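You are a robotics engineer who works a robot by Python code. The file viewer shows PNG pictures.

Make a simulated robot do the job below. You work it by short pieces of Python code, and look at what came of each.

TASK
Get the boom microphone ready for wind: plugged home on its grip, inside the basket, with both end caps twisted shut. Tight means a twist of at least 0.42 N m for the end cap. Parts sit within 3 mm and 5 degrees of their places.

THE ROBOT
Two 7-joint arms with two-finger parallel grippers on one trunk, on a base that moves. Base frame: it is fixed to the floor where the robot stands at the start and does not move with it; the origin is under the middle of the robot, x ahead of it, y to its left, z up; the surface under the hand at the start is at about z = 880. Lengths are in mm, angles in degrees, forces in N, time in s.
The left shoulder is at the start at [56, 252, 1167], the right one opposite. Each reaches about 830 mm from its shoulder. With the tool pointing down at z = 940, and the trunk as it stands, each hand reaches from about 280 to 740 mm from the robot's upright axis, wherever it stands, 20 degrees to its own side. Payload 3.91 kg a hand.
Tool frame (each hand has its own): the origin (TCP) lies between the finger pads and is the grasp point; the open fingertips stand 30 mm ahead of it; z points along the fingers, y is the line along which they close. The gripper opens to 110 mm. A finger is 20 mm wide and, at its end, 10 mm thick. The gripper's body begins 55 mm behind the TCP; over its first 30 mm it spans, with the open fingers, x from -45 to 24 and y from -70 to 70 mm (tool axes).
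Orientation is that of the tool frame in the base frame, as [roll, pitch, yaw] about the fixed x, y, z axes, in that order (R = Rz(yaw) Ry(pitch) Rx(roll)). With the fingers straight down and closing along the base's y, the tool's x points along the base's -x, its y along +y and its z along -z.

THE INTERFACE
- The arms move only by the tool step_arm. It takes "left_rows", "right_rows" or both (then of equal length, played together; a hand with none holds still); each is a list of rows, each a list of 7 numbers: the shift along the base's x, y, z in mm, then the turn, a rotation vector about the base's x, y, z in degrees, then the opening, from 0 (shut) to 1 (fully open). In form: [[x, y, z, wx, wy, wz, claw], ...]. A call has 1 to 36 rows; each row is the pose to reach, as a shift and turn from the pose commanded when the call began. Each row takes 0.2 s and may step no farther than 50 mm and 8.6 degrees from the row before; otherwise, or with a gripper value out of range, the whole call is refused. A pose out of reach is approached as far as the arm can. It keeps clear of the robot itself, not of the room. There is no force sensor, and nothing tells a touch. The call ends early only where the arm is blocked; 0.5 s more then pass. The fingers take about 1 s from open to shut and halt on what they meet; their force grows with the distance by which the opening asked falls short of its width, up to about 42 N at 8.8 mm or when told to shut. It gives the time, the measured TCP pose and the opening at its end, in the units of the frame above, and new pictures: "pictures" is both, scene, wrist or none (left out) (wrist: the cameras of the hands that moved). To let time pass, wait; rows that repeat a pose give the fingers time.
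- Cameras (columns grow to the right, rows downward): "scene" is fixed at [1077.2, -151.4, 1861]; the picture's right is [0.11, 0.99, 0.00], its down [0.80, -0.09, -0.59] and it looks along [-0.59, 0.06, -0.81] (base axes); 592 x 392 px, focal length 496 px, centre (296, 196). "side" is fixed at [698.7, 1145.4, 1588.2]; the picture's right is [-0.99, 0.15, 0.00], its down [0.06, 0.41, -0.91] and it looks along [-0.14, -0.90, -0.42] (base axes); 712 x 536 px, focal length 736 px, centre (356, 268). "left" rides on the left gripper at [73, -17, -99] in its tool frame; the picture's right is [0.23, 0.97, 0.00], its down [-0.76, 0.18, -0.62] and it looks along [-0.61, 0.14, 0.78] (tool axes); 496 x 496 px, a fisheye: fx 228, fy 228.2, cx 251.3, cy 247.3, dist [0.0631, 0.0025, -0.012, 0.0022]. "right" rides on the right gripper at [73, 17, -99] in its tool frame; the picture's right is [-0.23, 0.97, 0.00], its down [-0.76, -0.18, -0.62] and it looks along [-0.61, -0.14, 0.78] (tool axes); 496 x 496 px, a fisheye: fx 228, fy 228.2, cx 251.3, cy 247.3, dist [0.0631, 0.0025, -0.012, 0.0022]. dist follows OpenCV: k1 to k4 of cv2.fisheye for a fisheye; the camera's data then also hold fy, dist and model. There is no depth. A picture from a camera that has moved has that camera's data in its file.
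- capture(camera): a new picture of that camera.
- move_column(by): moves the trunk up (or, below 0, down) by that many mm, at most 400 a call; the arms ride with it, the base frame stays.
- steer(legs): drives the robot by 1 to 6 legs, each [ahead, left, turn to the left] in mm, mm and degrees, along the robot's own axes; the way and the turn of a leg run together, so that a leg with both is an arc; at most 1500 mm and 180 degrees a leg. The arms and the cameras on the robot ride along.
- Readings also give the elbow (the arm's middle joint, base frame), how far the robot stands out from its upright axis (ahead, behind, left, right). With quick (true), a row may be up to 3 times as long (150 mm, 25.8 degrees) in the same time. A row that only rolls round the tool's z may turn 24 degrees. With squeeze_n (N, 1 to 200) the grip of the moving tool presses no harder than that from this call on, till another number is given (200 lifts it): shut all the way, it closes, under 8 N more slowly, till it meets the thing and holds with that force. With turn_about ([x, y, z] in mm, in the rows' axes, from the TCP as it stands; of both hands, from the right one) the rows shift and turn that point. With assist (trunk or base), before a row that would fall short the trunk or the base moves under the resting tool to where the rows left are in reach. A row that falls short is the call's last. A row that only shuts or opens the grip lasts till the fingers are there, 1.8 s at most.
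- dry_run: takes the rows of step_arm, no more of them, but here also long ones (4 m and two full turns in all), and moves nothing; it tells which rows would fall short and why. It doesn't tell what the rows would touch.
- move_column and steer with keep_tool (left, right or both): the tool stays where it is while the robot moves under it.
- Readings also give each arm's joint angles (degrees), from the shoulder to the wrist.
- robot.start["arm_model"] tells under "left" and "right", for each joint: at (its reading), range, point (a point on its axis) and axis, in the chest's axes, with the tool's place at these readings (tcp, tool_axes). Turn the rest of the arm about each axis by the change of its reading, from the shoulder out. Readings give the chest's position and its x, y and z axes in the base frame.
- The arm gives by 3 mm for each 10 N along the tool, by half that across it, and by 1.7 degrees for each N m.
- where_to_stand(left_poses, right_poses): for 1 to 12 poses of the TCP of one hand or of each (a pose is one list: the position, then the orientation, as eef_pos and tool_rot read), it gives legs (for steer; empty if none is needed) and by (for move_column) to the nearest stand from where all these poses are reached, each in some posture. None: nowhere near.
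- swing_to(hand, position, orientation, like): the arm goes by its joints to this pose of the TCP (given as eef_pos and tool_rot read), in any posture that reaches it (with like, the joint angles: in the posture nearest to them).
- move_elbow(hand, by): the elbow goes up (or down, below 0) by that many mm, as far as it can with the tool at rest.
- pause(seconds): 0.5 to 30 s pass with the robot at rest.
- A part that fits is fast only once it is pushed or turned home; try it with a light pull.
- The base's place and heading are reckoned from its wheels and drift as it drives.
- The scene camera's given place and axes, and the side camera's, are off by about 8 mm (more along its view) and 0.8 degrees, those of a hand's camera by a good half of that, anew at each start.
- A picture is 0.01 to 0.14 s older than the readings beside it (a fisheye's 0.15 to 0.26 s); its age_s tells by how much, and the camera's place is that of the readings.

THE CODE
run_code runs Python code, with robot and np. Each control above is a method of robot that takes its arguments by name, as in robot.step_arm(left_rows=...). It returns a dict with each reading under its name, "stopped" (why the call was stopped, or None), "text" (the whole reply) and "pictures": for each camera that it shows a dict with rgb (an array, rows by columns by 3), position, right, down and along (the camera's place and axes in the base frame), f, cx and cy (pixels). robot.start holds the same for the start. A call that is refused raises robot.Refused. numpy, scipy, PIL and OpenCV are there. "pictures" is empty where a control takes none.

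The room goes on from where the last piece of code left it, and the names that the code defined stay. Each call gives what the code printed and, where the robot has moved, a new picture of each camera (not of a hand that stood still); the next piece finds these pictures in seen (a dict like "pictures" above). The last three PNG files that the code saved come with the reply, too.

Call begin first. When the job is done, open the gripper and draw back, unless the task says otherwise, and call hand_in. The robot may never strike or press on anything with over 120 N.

Request:
begin()

```text
The code runs in /workdir/runs/start0.
clock: 0.0
left_eef_pos: [291.6, 64.6, 1253.6]
left_tool_rot: [-179.9, -0.1, -179.9]
left_gripper_width: 110.0
left_joint angles: [144.9, 22.7, -69.2, 111.6, 130.6, -106.2, 100.5]
left_elbow: [319.8, 354.2, 1340.5]
right_eef_pos: [328.4, -280.0, 1264.4]
right_tool_rot: [180.0, 0.1, -180.0]
right_gripper_width: 109.9
right_joint angles: [17.3, 132.2, 41.9, 114.5, 141.3, -95.4, 46.0]
right_elbow: [103.7, -485.8, 1401.8]
trunk travel left (down, up): [-428.0, 86.0]
robot x, y, heading: [-1.9, -1.5, 0.0]
stands out: [395.0, 280.0, 422.0, 565.0]
chest position: [37.2, -0.4, 1175.6]
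chest axes: [[0.9156, 0.0, -0.4021], [0.0, 1.0, 0.0], [0.4021, 0.0, 0.9156]]
at 0 s; pictures: scene, right, left, side
```

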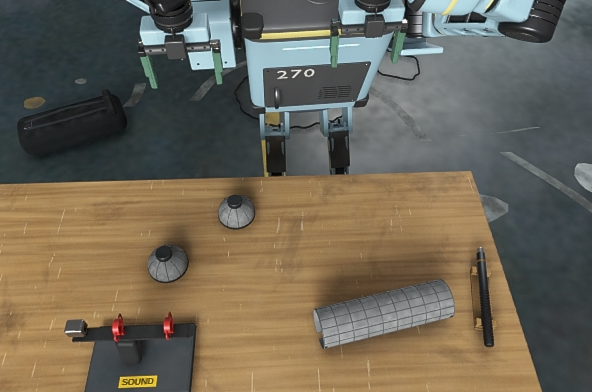

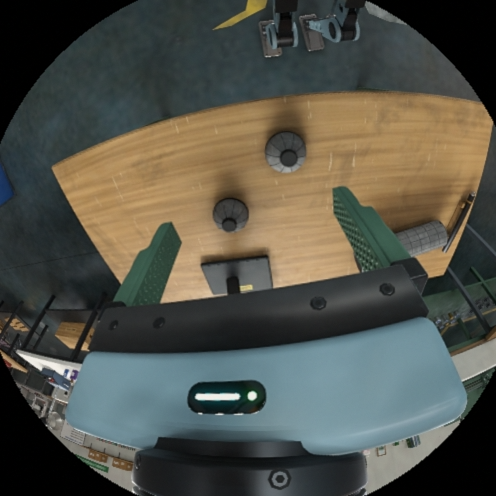

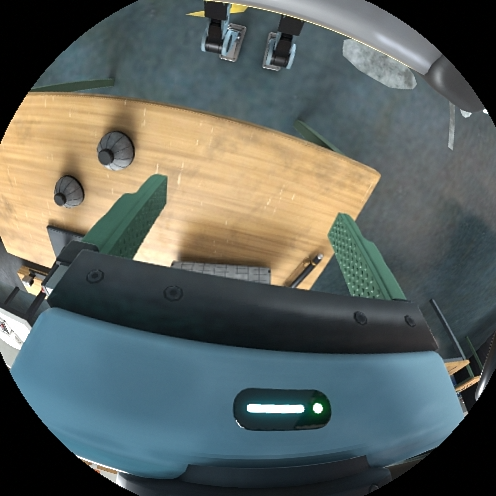

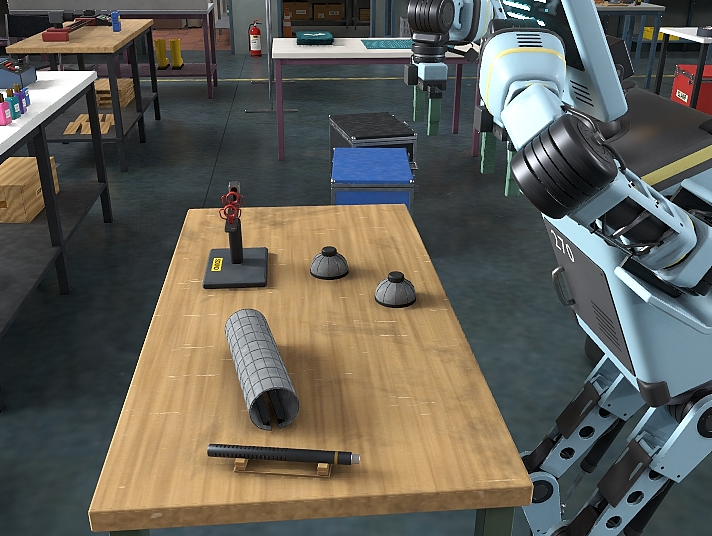

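```python
from PIL import Image
import cv2, json
print(robot.start.keys())
print(robot.start['arm_model'])
P=robot.start['pictures']
for k,v in P.items():
    print(k,{a:(b if a!='rgb' else b.shape) for a,b in v.items()})
def crop(p,box,s,name):
    im=Image.fromarray(p['rgb']).crop(box)
    im=im.resize((im.width*s,im.height*s),Image.BICUBIC); im.save(name)
crop(P['scene'],(40,170,300,392),4,'a.png')
crop(P['side'],(180,160,440,330),4,'b.png')
crop(P['side'],(180,290,400,500),4,'c.png')
```

```text
dict_keys(['stopped', 'text', 'clock', 'left_eef_pos', 'left_tool_rot', 'left_gripper_width', 'left_joint angles', 'left_elbow', 'right_eef_pos', 'right_tool_rot', 'right_gripper_width', 'right_joint angles', 'right_elbow', 'trunk travel left (down, up)', 'robot x, y, heading', 'stands out', 'chest position', 'chest axes', 'pictures', 'arm_model'])
{'left': {'at': [144.89, 22.68, -69.24, 111.62, 130.55, -106.18, 100.53], 'range': [[-66.0, 170.0], [-23.0, 147.0], [-147.0, 147.0], [2.0, 144.0], [-164.0, 164.0], [-115.0, 115.0], [-172.0, 172.0]], 'point': [[20.0, 182.0, 0.0], [20.0, 252.0, 0.0], [73.0, 290.5, 75.4], [194.1, 354.4, 266.2], [181.3, 262.9, 311.0], [124.4, 65.6, 349.7], [146.5, 65.6, 299.4]], 'axis': [[0.0, -1.0, 0.0], [-0.8181, 0.0, 0.5751], [-0.5307, -0.3856, -0.7548], [0.8436, -0.327, -0.426], [0.2722, 0.9442, -0.1856], [-0.9002, 0.1817, -0.3958], [-0.4023, 0.0009, 0.9155]], 'slides': [False, False, False, False, False, False, False], 'tcp': [200.8, 65.4, 175.8], 'tool_axes': [[-0.9155, -0.001, -0.4023], [-0.0006, 1.0, -0.0013], [0.4023, -0.0009, -0.9155]]}, 'right': {'at': [17.31, 132.22, 41.91, 114.52, 141.26, -95.4, 45.98], 'range': [[-66.0, 170.0], [-23.0, 147.0], [-147.0, 147.0], [2.0, 144.0], [-164.0, 164.0], [-115.0, 115.0], [-172.0, 172.0]], 'point': [[20.0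, -182.0, 0.0], [20.0, -252.0, 0.0], [0.0, -325.9, 64.0], [-29.7, -485.0, 234.3], [30.4, -429.3, 296.3], [154.8, -279.8, 372.6], [177.0, -279.8, 322.3]], 'axis': [[0.0, -1.0, 0.0], [-0.9547, 0.0, -0.2976], [-0.2, -0.7406, 0.6415], [-0.8017, 0.5001, 0.3274], [0.5954, 0.7157, 0.365], [0.6577, -0.6952, 0.2901], [0.4033, -0.0003, -0.9151]], 'slides': [False, False, False, False, False, False, False], 'tcp': [231.4, -279.8, 198.7], 'tool_axes': [[-0.9151, 0.0003, -0.4033], [0.0004, 1.0, -0.0001], [0.4033, -0.0003, -0.9151]]}}
scene {'position': array([1077.2, -151.4, 1861. ]), 'right': array([0.1075, 0.9942, 0.    ]), 'down': array([ 0.8007, -0.0866, -0.5928]), 'along': array([-0.5893,  0.0637, -0.8054]), 'f': 496.0, 'cx': 296.0, 'cy': 196.0, 'age_s': 0.031, 'rgb': (392, 592, 3)}
right {'position': array([ 257.1, -261.6, 1363. ]), 'right': array([2.269e-01, 9.739e-01, 7.000e-04]), 'down': array([ 0.7599, -0.1774,  0.6253]), 'along': array([ 0.6092, -0.1413, -0.7803]), 'f': 228.0, 'cx': 251.3, 'cy': 247.3, 'fy': 228.2, 'dist': array([ 0.0631,  0.0025, -0.012 ,  0.0022]), 'model': 'fisheye', 'age_s': 0.186, 'rgb': (496, 496, 3)}
left {'position': array([ 218.5,   46.1, 1353.7]), 'right': array([-0.2286,  0.9735, -0.001 ]), 'down': array([0.7614, 0.1795, 0.6229]), 'along': array([ 0.6066,  0.1417, -0.7823]), 'f': 228.0, 'cx': 251.3, 'cy': 247.3, 'fy': 228.2, 'dist': array([ 0.0631,  0.0025, -0.012 ,  0.0022]), 'model': 'fisheye', 'age_s': 0.167, 'rgb': (496, 496, 3)}
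side {'position': array([ 698.7, 1145.4, 1588.2]), 'right': array([-0.9881,  0.154 ,  0.    ]), 'down': array([ 0.0645,  0.4139, -0.908 ]), 'along': array([-0.1398, -0.8972, -0.4189]), 'f': 736.3, 'cx': 356.0, 'cy': 268.0, 'age_s': 0.029, 'rgb': (536, 712, 3)}
at 0 s; pictures: a.png, b.png, c.png
```

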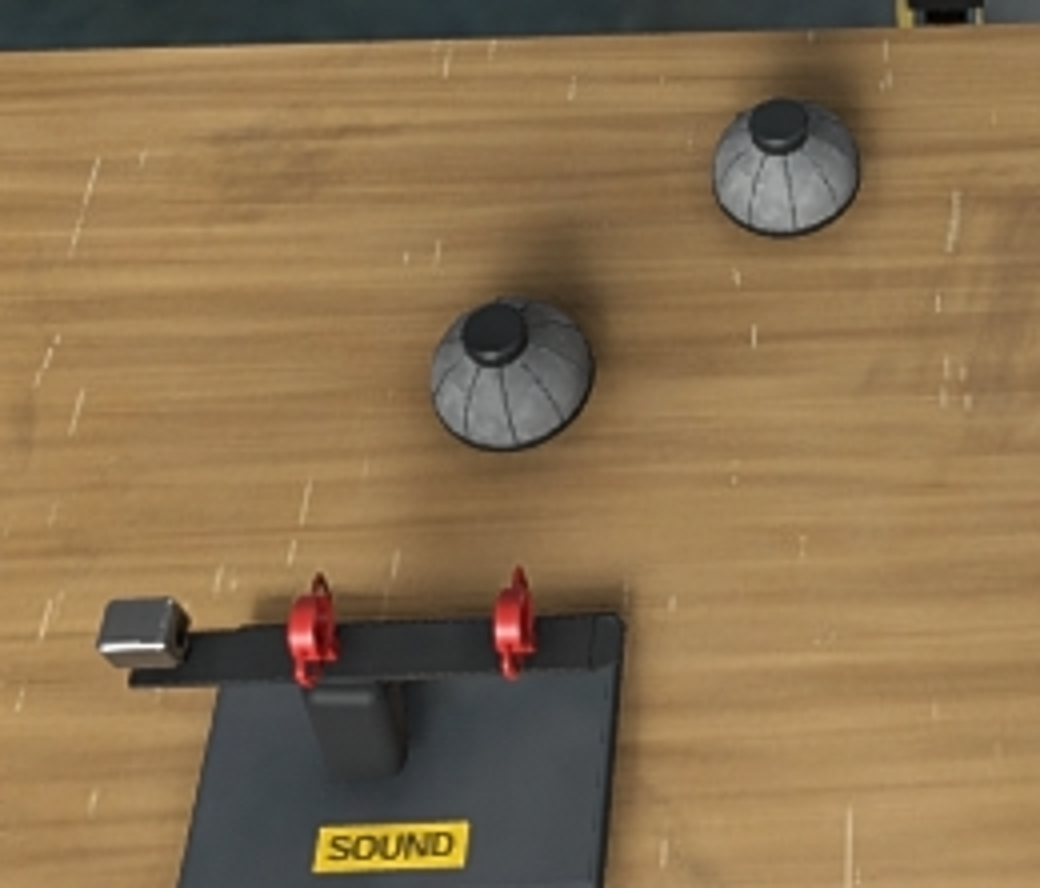

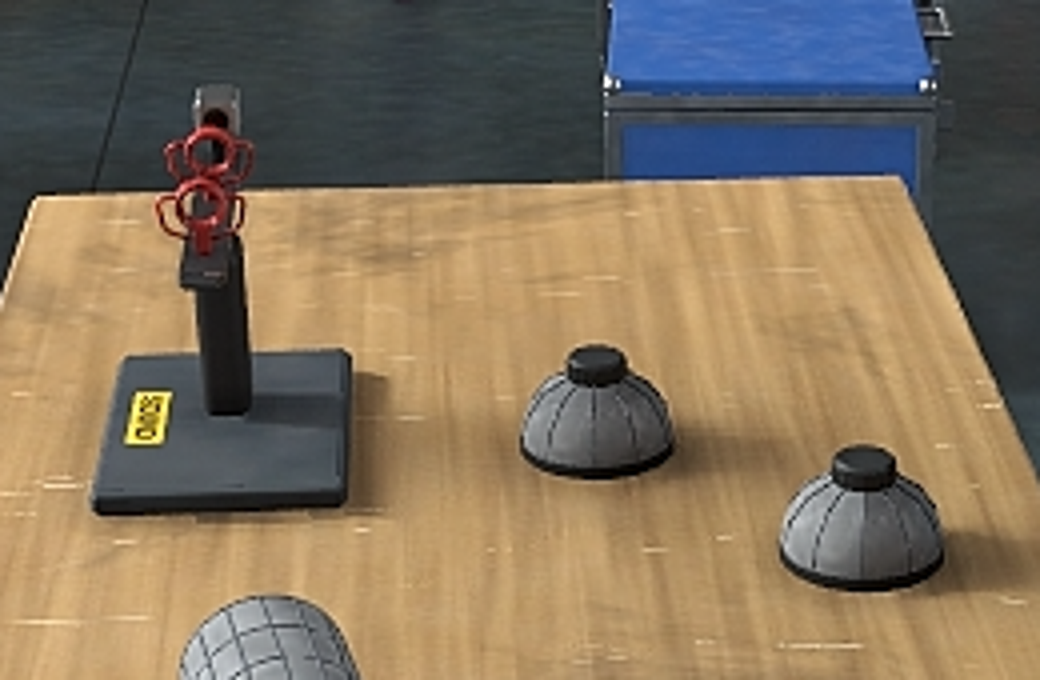

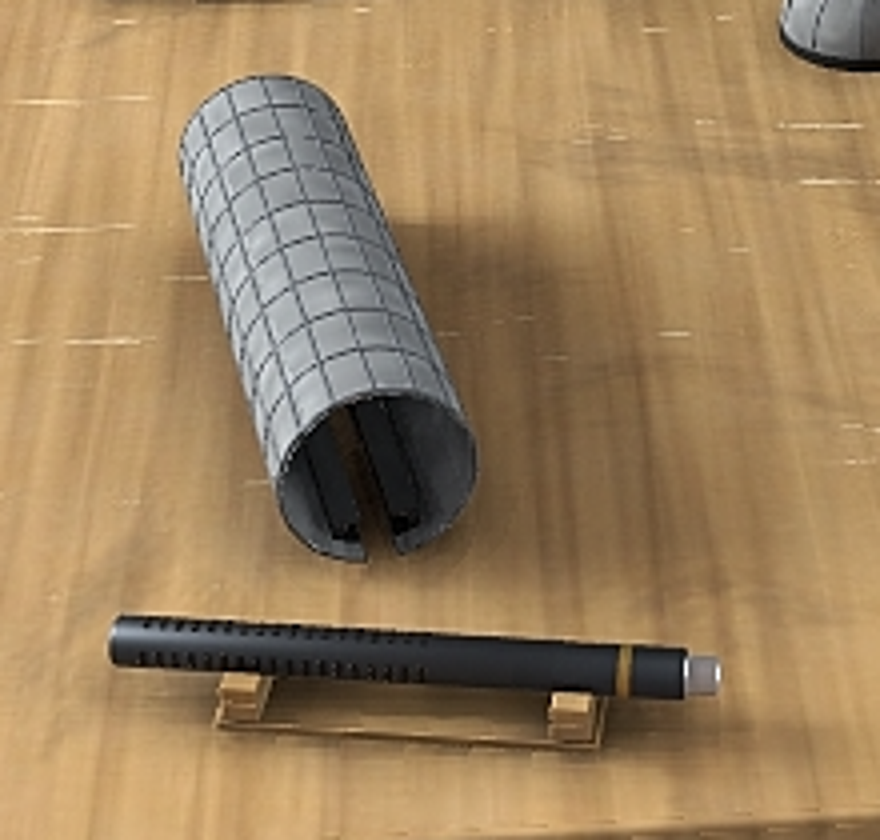

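```python
from scipy.spatial.transform import Rotation as Rot
np.set_printoptions(precision=1,suppress=True)
def ray(p,u,v):
    if p.get('model')=='fisheye':
        K=np.array([[p['f'],0,p['cx']],[0,p['fy'],p['cy']],[0,0,1]])
        xd=(u-p['cx'])/p['f']; yd=(v-p['cy'])/p['fy']
        rd=np.hypot(xd,yd); k=p['dist']; th=rd
        for i in range(20):
            f=th*(1+k[0]*th**2+k[1]*th**4+k[2]*th**6+k[3]*th**8)-rd
            df=1+3*k[0]*th**2+5*k[1]*th**4+7*k[2]*th**6+9*k[3]*th**8
            th-=f/df
        s=np.sin(th)/max(rd,1e-9)
        d=np.array([xd*s,yd*s,np.cos(th)])
    else:
        d=np.array([(u-p['cx'])/p['f'],(v-p['cy'])/p['f'],1.0])
    d=d[0]*np.array(p['right'])+d[1]*np.array(p['down'])+d[2]*np.array(p['along'])
    return np.array(p['position'],float),d/np.linalg.norm(d)
def proj(p,X):
    X=np.atleast_2d(np.array(X,float))-p['position']
    c=np.stack([X@p['right'],X@p['down'],X@p['along']],1)
    if p.get('model')=='fisheye':
        r=np.hypot(c[:,0],c[:,1]); th=np.arctan2(r,c[:,2]); k=p['dist']
        td=th*(1+k[0]*th**2+k[1]*th**4+k[2]*th**6+k[3]*th**8)
        s=td/np.maximum(r,1e-9)
        return np.stack([p['cx']+p['f']*c[:,0]*s,p['cy']+p['fy']*c[:,1]*s],1)
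    return np.stack([p['cx']+p['f']*c[:,0]/c[:,2],p['cy']+p['f']*c[:,1]/c[:,2]],1)
def onz(p,u,v,z):
    o,d=ray(p,u,v); return o+d*(z-o[2])/d[2]
def tri(obs):
    A=np.zeros((3,3));b=np.zeros(3);R=[]
    for p,u,v in obs:
        o,d=ray(p,u,v);M=np.eye(3)-np.outer(d,d);A+=M;b+=M@o;R.append((o,M))
    X=np.linalg.solve(A,b)
    return X,[round(float(np.linalg.norm(M@(X-o))),1) for o,M in R]
sc,sd=P['scene'],P['side']
def A(x,y): return (sc,40+x/4,170+y/4)
def B(x,y): return (sd,180+x/4,160+y/4)
def C(x,y): return (sd,180+x/4,290+y/4)
print('cap1 knob',tri([A(779,122),B(864,460)]))
print('cap2 knob',tri([A(493,327),B(597,357)]))
print('lyre near',tri([A(512,622),B(200,205)]))
print('lyre far',tri([A(310,630),B(210,152)]))
print('socket',tri([A(182,638),B(215,122)]))
print('rail tip',tri([A(620,640),B(202,275)]))
print('sound',tri([A(391,846),B(148,418)]))
print('mic plug',tri([(sc,480.5,247),C(720,676)]))
print('mic tip',tri([(sc,489,346),C(112,640)]))
print('table corner',tri([(sc,470,171),(sd,531,487)]))
print('basket end top',tri([(sc,441,281),C(372,393)]), tri([(sc,316,312),C(250,78)]))
crop(P['scene'],(300,230,520,370),5,'a.png')
```

```text
cap1 knob (array([ 398.6, -219.5,  931. ]), [3.4, 3.4])
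cap2 knob (array([ 519.3, -376.4,  931.4]), [4.4, 4.4])
lyre near (array([ 734.5, -333. , 1049.3]), [2.1, 2.1])
lyre far (array([ 728.9, -418.2, 1049. ]), [2.2, 2.2])
socket (array([ 726.1, -472.1, 1048. ]), [2.1, 2.1])
rail tip (array([ 736.3, -291.5, 1025.5]), [0.7, 0.7])
sound (array([ 774.1, -420.7,  890.1]), [3.2, 3.2])
mic plug (array([562.6, 318.1, 902.9]), [1.6, 1.6])
mic tip (array([779. , 262.6, 900.3]), [0.4, 0.4])
table corner (array([327.1, 378.7, 873.8]), [2.7, 2.7])
basket end top (array([668.3, 189.3, 953.4]), [11.2, 11.2]) (array([709.5, -69.4, 957.8]), [12.1, 12.1])
at 0 s; pictures: a.png
```

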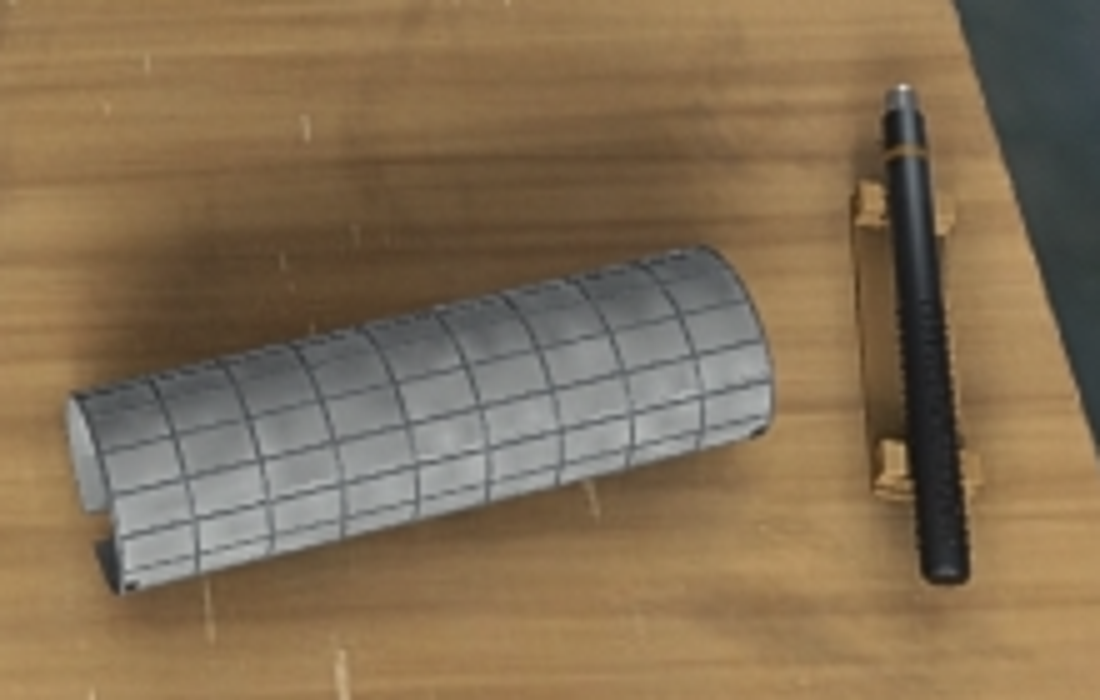

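```python
import time
def RM(e): return Rot.from_euler('xyz',e,degrees=True).as_matrix()
def EU(R): return Rot.from_matrix(R).as_euler('xyz',degrees=True)
def frame(z,x=None,y=None):
    z=np.array(z,float);z/=np.linalg.norm(z)
    if x is not None:
        x=np.array(x,float);x-=z*(x@z);x/=np.linalg.norm(x);y=np.cross(z,x)
    else:
        y=np.array(y,float);y-=z*(y@z);y/=np.linalg.norm(y);x=np.cross(y,z)
    return np.stack([x,y,z],1)
def pose(p,R): return [float(a) for a in p]+[float(a) for a in EU(R)]
Rd=frame([0,0,-1],x=[0,1,0]); Rd2=frame([0,0,-1],x=[0,-1,0])
for nm,R in (('cam+y',Rd),('cam-y',Rd2)):
    print(nm,robot.where_to_stand(left_poses=[pose([736,-280,1060],R),pose([745,-100,1060],R)])['text'])
RL=frame([0,-1,0],x=[0,0,1]); RR=frame([0,1,0],x=[0,0,1])
print(robot.where_to_stand(left_poses=[pose([738,-190,1049],RL)],right_poses=[pose([722,-560,1049],RR)])['text'])
for nm,uv in dict(tl=(187,209),tr=(407,204),nl=(90,513),nr=(531,487)).items(): print(nm,onz(sd,*uv,875))
```

```text
cam+y legs: [[150.0, -300.0, 0.0], [0.0, 0.0, -15.0]]
by: 0.0
cam-y legs: [[150.0, -300.0, 0.0], [0.0, 0.0, -15.0]]
by: 0.0
code3:18: UserWarning: Gimbal lock detected. Setting third angle to zero since it is not possible to uniquely determine all angles.
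  print(robot.where_to_stand(left_poses=[pose([738,-190,1049],RL)],right_poses=[pose([722,-560,1049],RR)])['text'])
legs: [[150.0, -375.0, 0.0]]
by: -100.0
tl [ 867.3 -844.4  875. ]
tr [ 250.1 -789.8  875. ]
nl [934.7 339.1 875. ]
nr [330.7 382.  875. ]
at 0 s; pictures: scene, side
```

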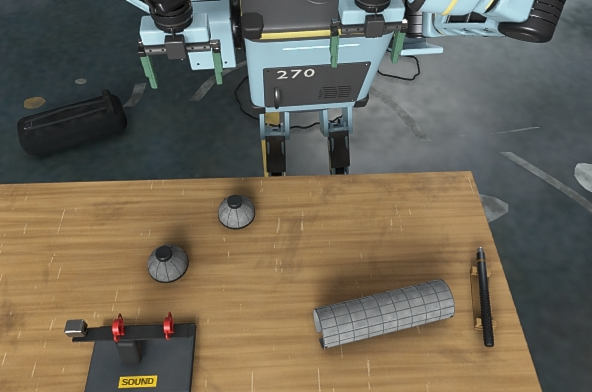

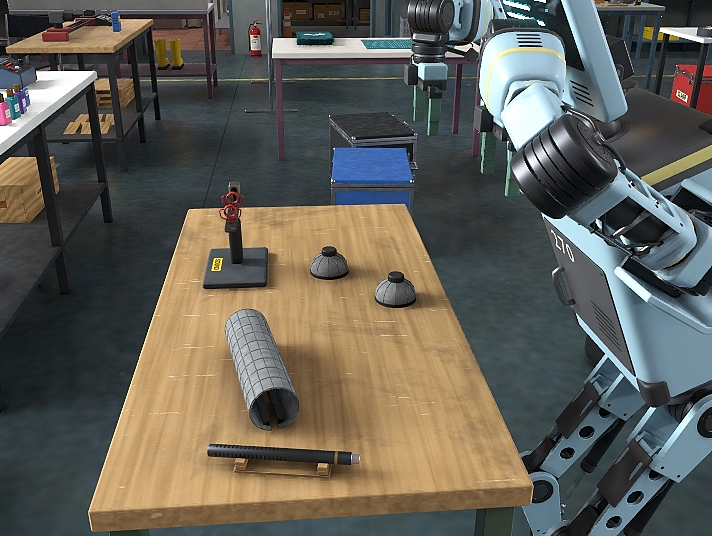

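```python
import warnings; warnings.filterwarnings('ignore')
ST=dict(robot.start)
GR={'left':1.0,'right':1.0}
def upd(r):
    for k,v in r.items():
        if k not in('pictures','text'): ST[k]=v
    if r.get('stopped'): print('STOPPED:',r['stopped'])
    return r
def cur(h): return np.array(ST[h+'_eef_pos'],float),RM(ST[h+'_tool_rot'])
def rv(R): return Rot.from_matrix(R).as_rotvec(degrees=True)
def RV(v): return Rot.from_rotvec(np.array(v,float),degrees=True).as_matrix()
def mkrows(dp,w,g,mm=30,deg=6,n=None):
    dp=np.array(dp,float);w=np.array(w,float)
    if n is None: n=max(1,int(np.ceil(max(np.linalg.norm(dp)/mm,np.linalg.norm(w)/deg))))
    return [[float(a) for a in list(dp*i/n)+list(w*i/n)]+[float(g)] for i in range(1,n+1)]
def show(h=None):
    for k in ([h] if h else ['left','right']):
        print(k,np.array(ST[k+'_eef_pos']),np.array(ST[k+'_tool_rot']),'w',ST[k+'_gripper_width'],'q',np.array(ST[k+'_joint angles']),'elb',np.array(ST[k+'_elbow']))
def rel(h,dp=(0,0,0),w=(0,0,0),g=None,mm=30,deg=6,**kw):
    if g is not None: GR[h]=g
    rows=mkrows(dp,w,GR[h],mm,deg)
    n=len(rows)
    if n>36:
        k=int(np.ceil(n/36))
        for i in range(k):
            r=upd(robot.step_arm(**{h+'_rows':mkrows(np.array(dp)/k,np.array(w)/k,GR[h],mm,deg)},**kw))
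            if r['stopped']: break
        return r
    return upd(robot.step_arm(**{h+'_rows':rows},**kw))
def go(h,p=None,R=None,g=None,mm=30,deg=6,**kw):
    p0,R0=cur(h)
    dp=np.zeros(3) if p is None else np.array(p,float)-p0
    w=np.zeros(3) if R is None else rv(R@R0.T)
    return rel(h,dp,w,g,mm,deg,**kw)
def dry(h,*poses):
    p0,R0=cur(h);rows=[]
    for p,R in poses: rows.append([float(a) for a in list(np.array(p)-p0)+list(rv(R@R0.T))]+[GR[h]])
    return robot.dry_run(**{h+'_rows':rows})['text']
SH=[]
def snap(h,tag=''):
    r=robot.capture(camera=h); p=dict(r['pictures'][h]); p['cam']=h; p['tag']=tag
    if 'left_eef_pos' in r: upd(r)
    for k in('left','right'): p[k+'_pose']=cur(k)
    p['base']=list(ST['robot x, y, heading'])
    SH.append(p); p['id']=len(SH)-1
    return p
def Rdown(yaw=0,pitch=0):
    # yaw 0: camera on the robot side, closing along y; pitch>0 leans the fingers ahead
    return RV([0,0,yaw])@RV([0,-pitch,0])@frame([0,0,-1],x=[-1,0,0])
print(dry('left',([620,250,1060],Rdown(0,0))))
r=robot.capture(camera='left'); print(r.keys()); print(r['text'])
```

```text
every row is in reach
dict_keys(['stopped', 'text', 'taken', 'pictures'])
taken
at 0 s; pictures: scene, side
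```

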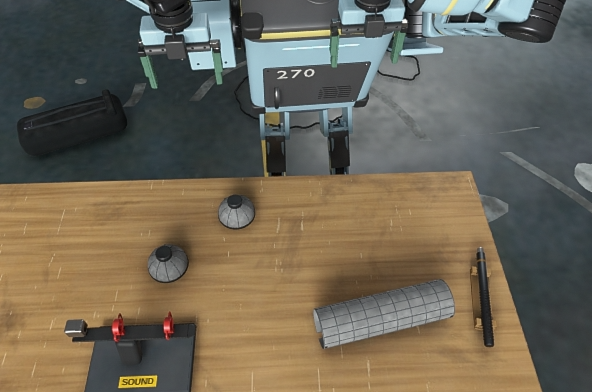

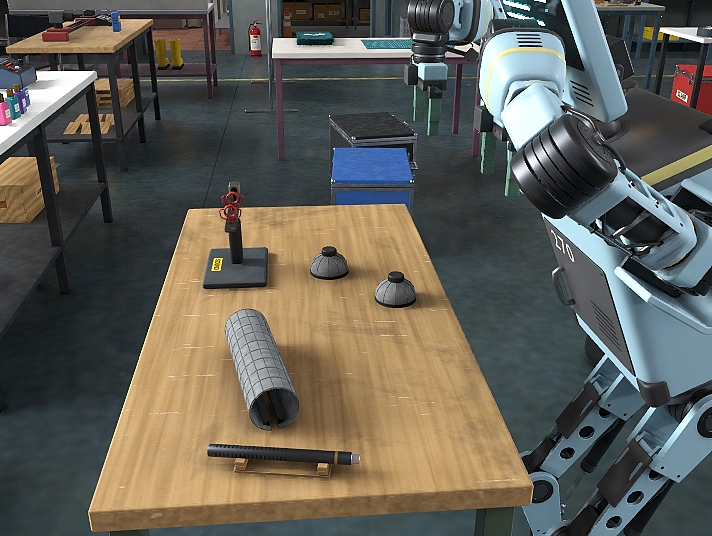

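```python
go('left',[560,230,1200],Rdown(0,0),mm=40); 
go('left',[660,260,1060],Rdown(0,0),mm=40)
go('right',[470,-300,1080],Rdown(0,0),mm=40)
robot.pause(seconds=0.5)
show(); print(ST['stands out'],ST['chest position'])
pl=snap('left'); pr=snap('right')
crop(pl,(60,0,440,300),3,'a.png'); crop(pr,(60,0,440,300),3,'b.png')
```

```text
left [ 658.3  258.  1062. ] [179.6   0.3 179.9] w 110.0 q [125.5  23.7 -99.8  48.9 101.  -93.2  24.6] elb [ 365.8  357.8 1229.4]
right [ 468.7 -298.8 1076.5] [ 180.     0.1 -180. ] w 109.9 q [-14.4 135.3  37.4 107.5 120.8 -71.6  41.1] elb [ 225.9 -474.4 1349.8]
[707.0, 280.0, 429.0, 555.0] [37.9, -1.1, 1176.6]
at 6 s; pictures: scene, right, left, side, a.png, b.png
```

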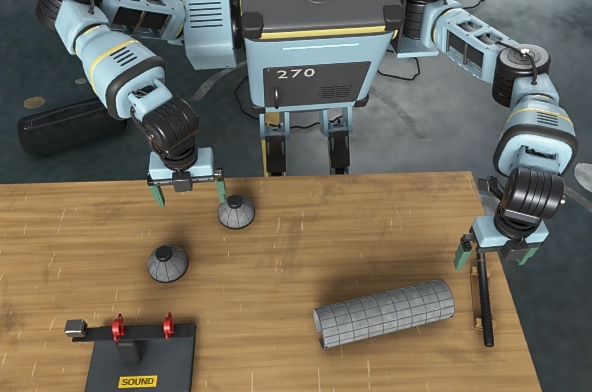

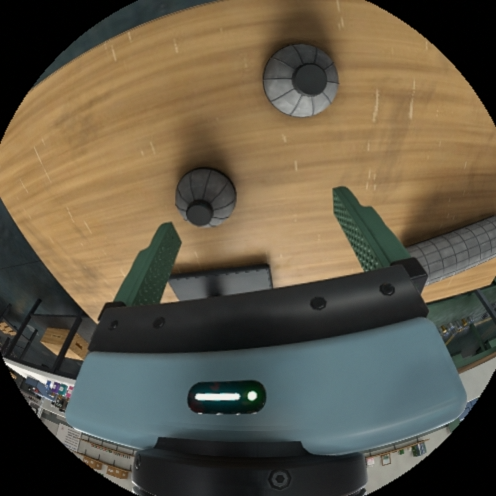

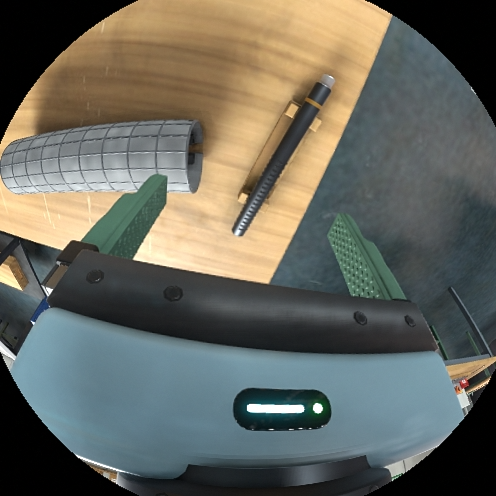

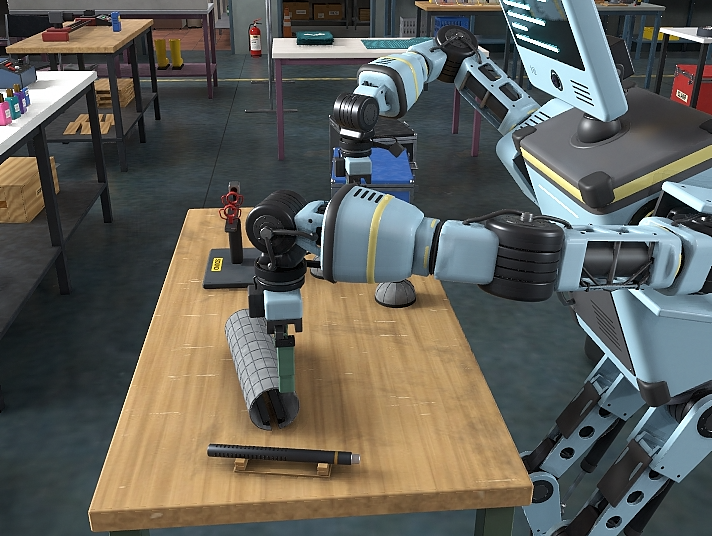

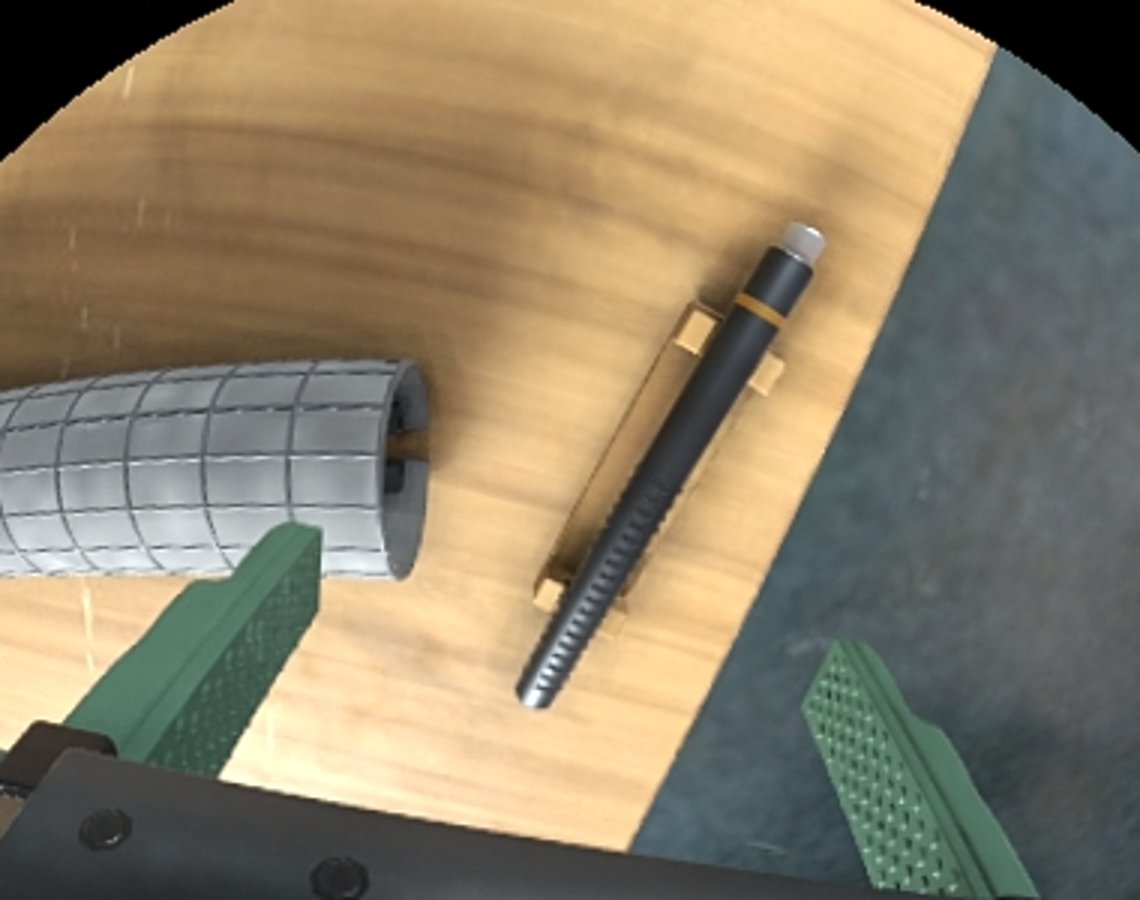

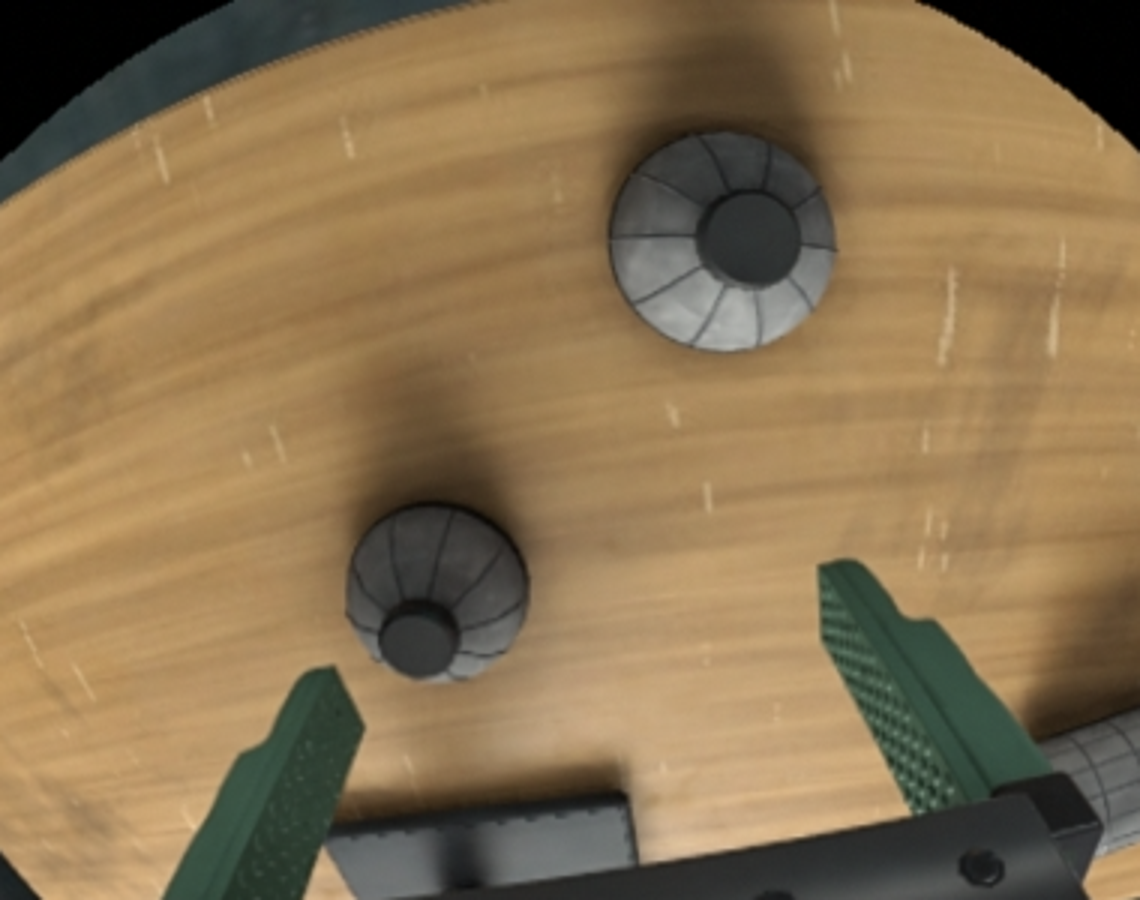

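```python
def settle(t=0.5): return upd(robot.pause(seconds=t))
settle(); show()
SH.clear()
snap('left','cal'); snap('right','cal')
viewsL=[([560,200,1030],Rdown(0,0)),([520,120,1020],Rdown(-50,0)),([500,80,1020],Rdown(-90,0)),([480,100,1020],Rdown(-45,25)),([520,120,1010],Rdown(0,25)),([520,120,1030],Rdown(45,0)),([520,140,1020],RV([25,0,0])@Rdown(20,0)),([520,100,1020],RV([-25,0,0])@Rdown(0,-15))]
print(dry('left',*viewsL))
```

```text
left [ 658.4  258.  1061.9] [ 179.6    0.3 -180. ] w 110.0 q [125.5  23.7 -99.8  48.9 101.  -93.2  24.6] elb [ 365.8  357.8 1229.4]
right [ 468.7 -298.8 1076.6] [ 180.     0.1 -180. ] w 109.9 q [-14.4 135.3  37.4 107.5 120.8 -71.6  41.1] elb [ 225.9 -474.4 1349.8]
every row is in reach
at 7 s; pictures: scene, side
```

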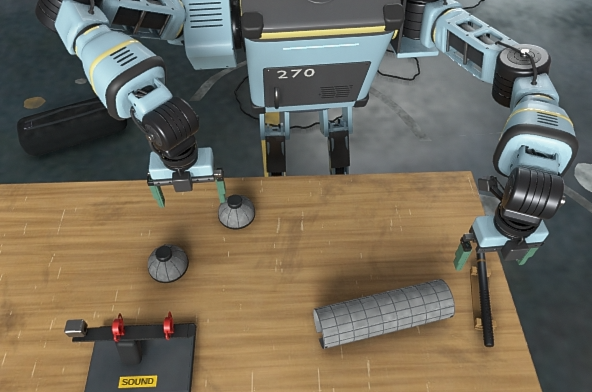

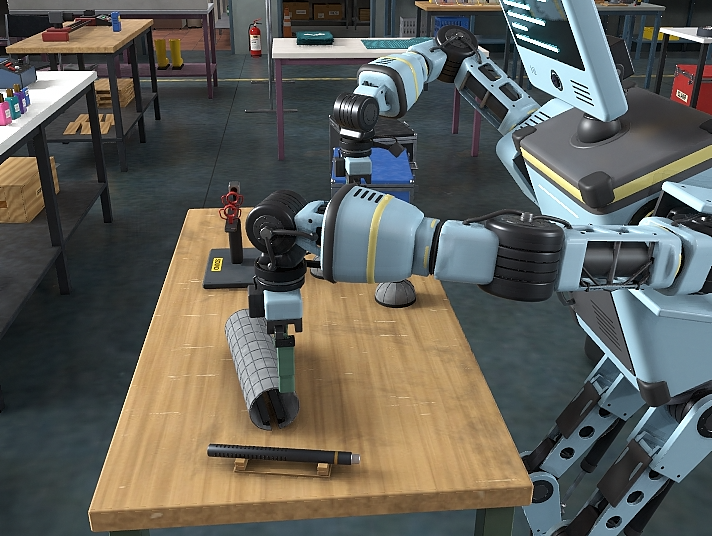

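```python
def montage(ps,name,cols=4,s=0.7):
    ims=[cv2.resize(p['rgb'] if isinstance(p,dict) else p,None,fx=s,fy=s,interpolation=cv2.INTER_AREA) for p in ps]
    h=max(i.shape[0] for i in ims);w=max(i.shape[1] for i in ims)
    rows=int(np.ceil(len(ims)/cols));M=np.zeros((rows*h,cols*w,3),np.uint8)
    for i,im in enumerate(ims): M[i//cols*h:i//cols*h+im.shape[0],i%cols*w:i%cols*w+im.shape[1]]=im
    Image.fromarray(M).save(name)
go('right',[450,-420,1150],Rdown(0,0),mm=40)
out=[]
for p,R in viewsL:
    r=go('left',p,R,mm=40,deg=8)
    if r['stopped']: break
    settle(); pp,RR_=cur('left'); print(pp-p,rv(RR_@R.T),np.array(ST['left_joint angles']))
    out.append(snap('left','cal'))
montage(out,'a.png')
```

```text
[-0.8 -0.2  3.3] [-0.4 -0.   0. ] [125.   35.1 -97.8  86.2  99.5 -89.2  50.4]
[ 1.6 -0.3 -1.7] [-0.  -0.1 -0.1] [124.   28.3 -97.   93.1  98.7 -87.3  13.8]
[-1.5  1.7 -1.8] [-0.1 -0.2 -0.2] [122.7  24.3 -94.6  95.3  97.8 -88.2 -19.6]
[ 0.2 -1.1  1.2] [0.  0.4 0.1] [120.4  41.1 -92.5 118.   81.7 -68.4  34.5]
[-0.1  1.2 -0.7] [-0.   0.1  0.1] [120.4  34.3 -95.  112.6  69.9 -82.   80.3]
[1.7 0.3 1.2] [ 0.4  0.1 -0.2] [119.7  28.1 -89.   92.5  95.1 -93.8 109.3]
[-1.7 -0.8 -1.3] [-0.4  0.1  0.1] [ 126.5   18.2 -104.8   87.9   93.4 -102.8   86.7]
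[ 1.   1.5 -0.2] [ 0.  -0.2  0.1] [110.9  31.2 -83.4  82.8 114.4 -85.2  48.2]
at 25 s; pictures: scene, right, left, side, a.png
```

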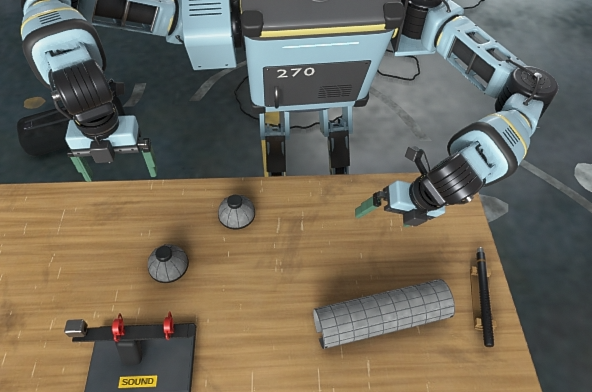

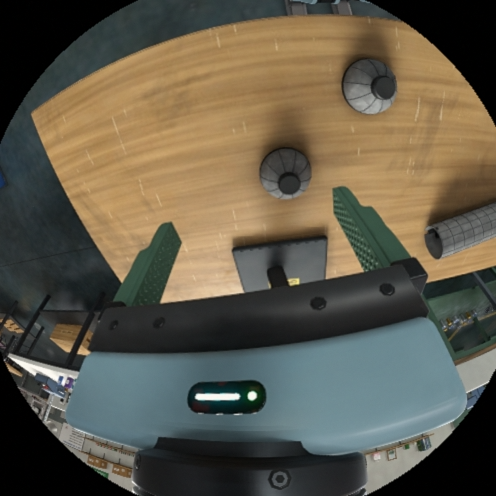

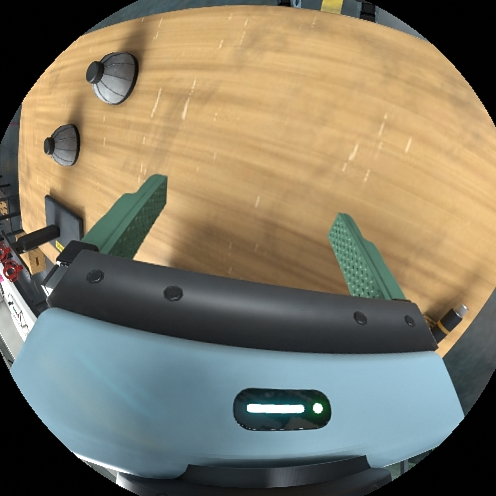

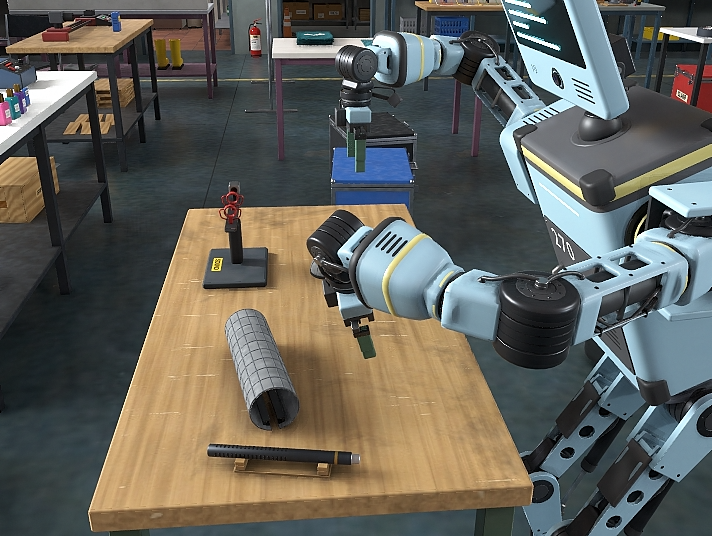

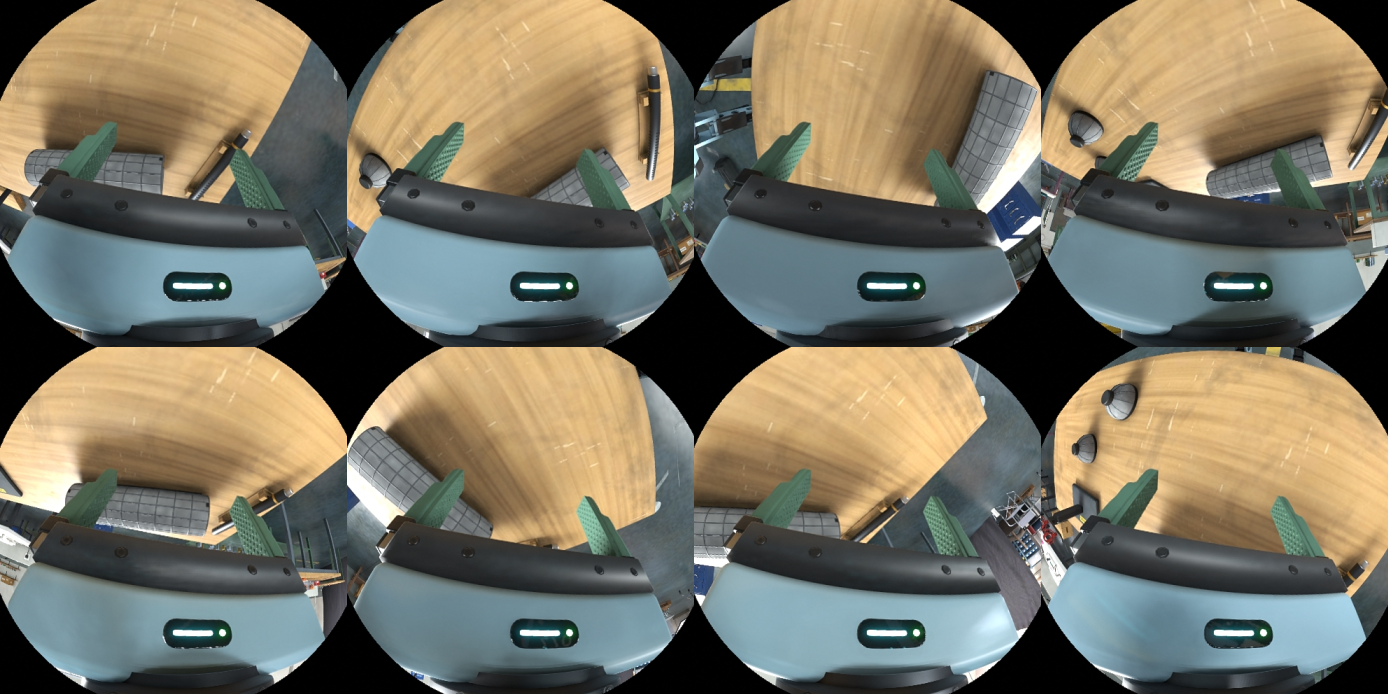

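```python
go('left',[450,330,1120],Rdown(0,0),mm=40,deg=8)
viewsR=[([540,-250,1060],Rdown(0,0)),([520,-120,1030],Rdown(0,0)),([520,-100,1030],Rdown(50,0)),([500,-60,1030],Rdown(90,0)),([480,-80,1030],Rdown(45,25)),([520,-100,1030],Rdown(0,25)),([520,-120,1040],Rdown(-45,0)),([520,-140,1040],RV([-25,0,0])@Rdown(-20,0)),([520,-80,1040],RV([25,0,0])@Rdown(0,-15))]
t=dry('right',*viewsR); print(t)
out=[]
if 'every' in t:
  for p,R in viewsR:
    r=go('right',p,R,mm=40,deg=8)
    if r['stopped']: break
    settle(); pp,RR_=cur('right'); print(pp-p,rv(RR_@R.T),np.array(ST['right_joint angles']))
    out.append(snap('right','cal'))
  montage(out,'a.png')
```

```text
right hand would fall short: row 2, 3, 4, 5, 6, 7, 8, 9 (row 2: joint 2 at its end (1 is at the shoulder); short by 41.0 mm and 0.0 degrees; another posture of the arm reaches the last pose; with assist the robot looks for a place from which the rows are in reach)
at 27 s; pictures: scene, left, side
```

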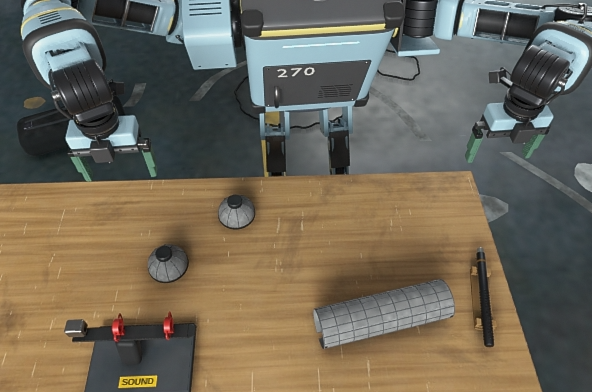

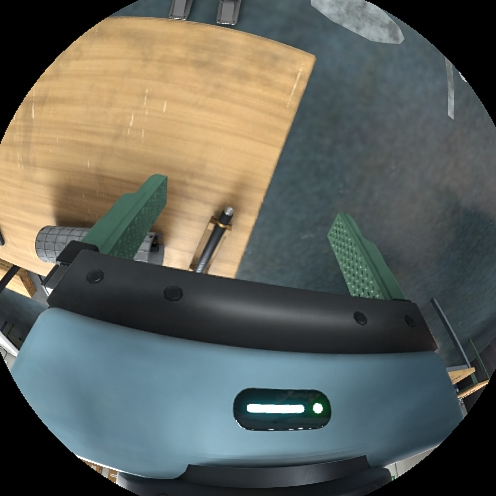

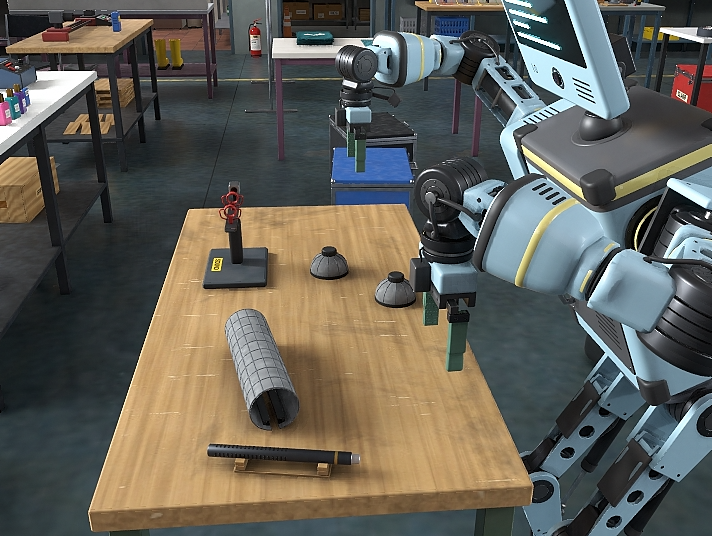

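```python
from scipy.optimize import least_squares
AM=robot.start['arm_model']
def chest():
    return np.array(ST['chest position'],float),np.array(ST['chest axes'],float).T
def fk(h,q,ch=None,full=False):
    m=AM[h];R=np.eye(3);t=np.zeros(3);pts=[]
    for i in range(7):
        a=np.array(m['axis'][i]);a=a/np.linalg.norm(a);p=np.array(m['point'][i])
        pts.append(R@p+t)
        Ri=RV(a*(q[i]-m['at'][i])); t=R@(p-Ri@p)+t; R=R@Ri
    c,Rc=ch or chest()
    P_=Rc@(R@np.array(m['tcp'])+t)+c; Rt=Rc@R@np.array(m['tool_axes']).T
    if full: return P_,Rt,np.array(pts)@Rc.T+c
    return P_,Rt
for h in('left','right'):
    p,R,pts=fk(h,ST[h+'_joint angles'],full=True);print(p-cur(h)[0],rv(R@cur(h)[1].T),ST[h+'_joint angles'],ST[h+'_elbow'],pts[3])
def ik(h,p,R,q0,ch=None,wq=0.02):
    lo,hi=np.array(AM[h]['range']).T; q0=np.clip(np.array(q0,float),lo+1,hi-1)
    def f(q):
        pp,RR=fk(h,q,ch); return np.r_[pp-p,3*rv(RR@R.T),wq*(q-q0)]
    s=least_squares(f,q0,bounds=(lo,hi)); e=f(s.x)
    return s.x,np.linalg.norm(e[:6])
q,e=ik('right',np.array([450,-330,1120]),Rdown(0,0),[125,40,97,100,-99,-89,-50]);print(q,e,fk('right',q,full=True)[2][3])
q,e=ik('right',np.array([450,-420,1150]),Rdown(0,0),[125,40,97,100,-99,-89,-50]);print(q,e,fk('right',q,full=True)[2][3])
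q,e=ik('right',np.array([450,-420,1150]),Rdown(0,0),[125,40,-97,100,99,-89,50]);print(q,e,fk('right',q,full=True)[2][3])
q,e=ik('right',np.array([450,-420,1150]),Rdown(0,0),[40,40,-97,100,99,-89,50]);print(q,e,fk('right',q,full=True)[2][3])
q,e=ik('right',np.array([450,-420,1150]),Rdown(0,0),[-20,130,97,100,99,-89,50]);print(q,e,fk('right',q,full=True)[2][3])
```

```text
[-0.6 -0.6  0.3] [0.1 0.1 0. ] [128.9, 61.3, -85.2, 107.6, 103.1, -105.3, 48.5] [233.7, 531.6, 1223.4] [ 232.6  529.2 1223.3]
[-1.6  1.1 -1.2] [ 0.   0.1 -0.2] [-2.6, 122.0, 33.7, 98.9, 118.8, -89.3, 25.0] [158.5, -524.4, 1334.1] [ 159.5 -525.7 1331.3]
[ 170.   -23.   141.4  106.1 -138.7  -66.   -46.9] 5.822219396003226 [ 245.7 -139.5 1420.1]
[ 152.7  -23.   110.9   98.9 -125.1  -82.3  -66.7] 0.019857636174296114 [ 306.1 -148.1 1363.8]
[ 137.6   68.3  -91.5   98.9  102.6 -109.3   32.6] 0.0038190072926628637 [ 191.9 -550.4 1232.1]
[ 123.4   67.6  -73.3   98.9   98.5 -115.    33.8] 0.017975651351648192 [ 203.6 -549.  1206.2]
[ -36.2  111.9   80.6   98.9  104.4 -106.9   32. ] 0.0036917368919293283 [ 187.2 -550.  1243.6]
at 27 s; pictures: none, as the robot has not moved
```

```python
go('right',[420,-420,1200],Rdown(0,0),mm=40)
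q,e=ik('right',np.array([420,-420,1190]),Rdown(0,0),[137,68,-95,100,102,-105,33]);print(q,e)
try:
    r=upd(robot.swing_to(hand='right',position=[420,-420,1190],orientation=[180,0,180],like=[float(a) for a in q])); print(r['text'])
except robot.Refused as ex: print(ex)
print(dry('right',*viewsR))
```

```text
[ 144.1   69.7  -91.4  101.   106.8 -114.7   34.9] 0.0013115920399562671
clock: 33.9
left_eef_pos: [450.1, 329.0, 1118.3]
left_tool_rot: [179.8, -0.3, -179.9]
left_gripper_width: 110.0
left_joint angles: [125.1, 61.1, -82.3, 107.6, 101.8, -106.1, 48.7]
left_elbow: [231.7, 527.7, 1219.8]
right_eef_pos: [419.8, -421.1, 1189.6]
right_tool_rot: [179.9, 0.1, -179.8]
right_gripper_width: 109.9
right_joint angles: [142.3, 70.1, -90.9, 101.4, 106.2, -114.0, 34.6]
right_elbow: [173.1, -554.8, 1243.0]
trunk travel left (down, up): [-440.0, 74.0]
robot x, y, heading: [-2.0, -1.5, 0.0]
stands out: [504.0, 280.0, 600.0, 621.0]
chest position: [34.0, 0.4, 1183.9]
chest axes: [[0.9228, 0.0, -0.3854], [-0.0001, 1.0, 0.0], [0.3854, 0.0001, 0.9228]]
every row is in reach
at 34 s; pictures: scene, right, side
```

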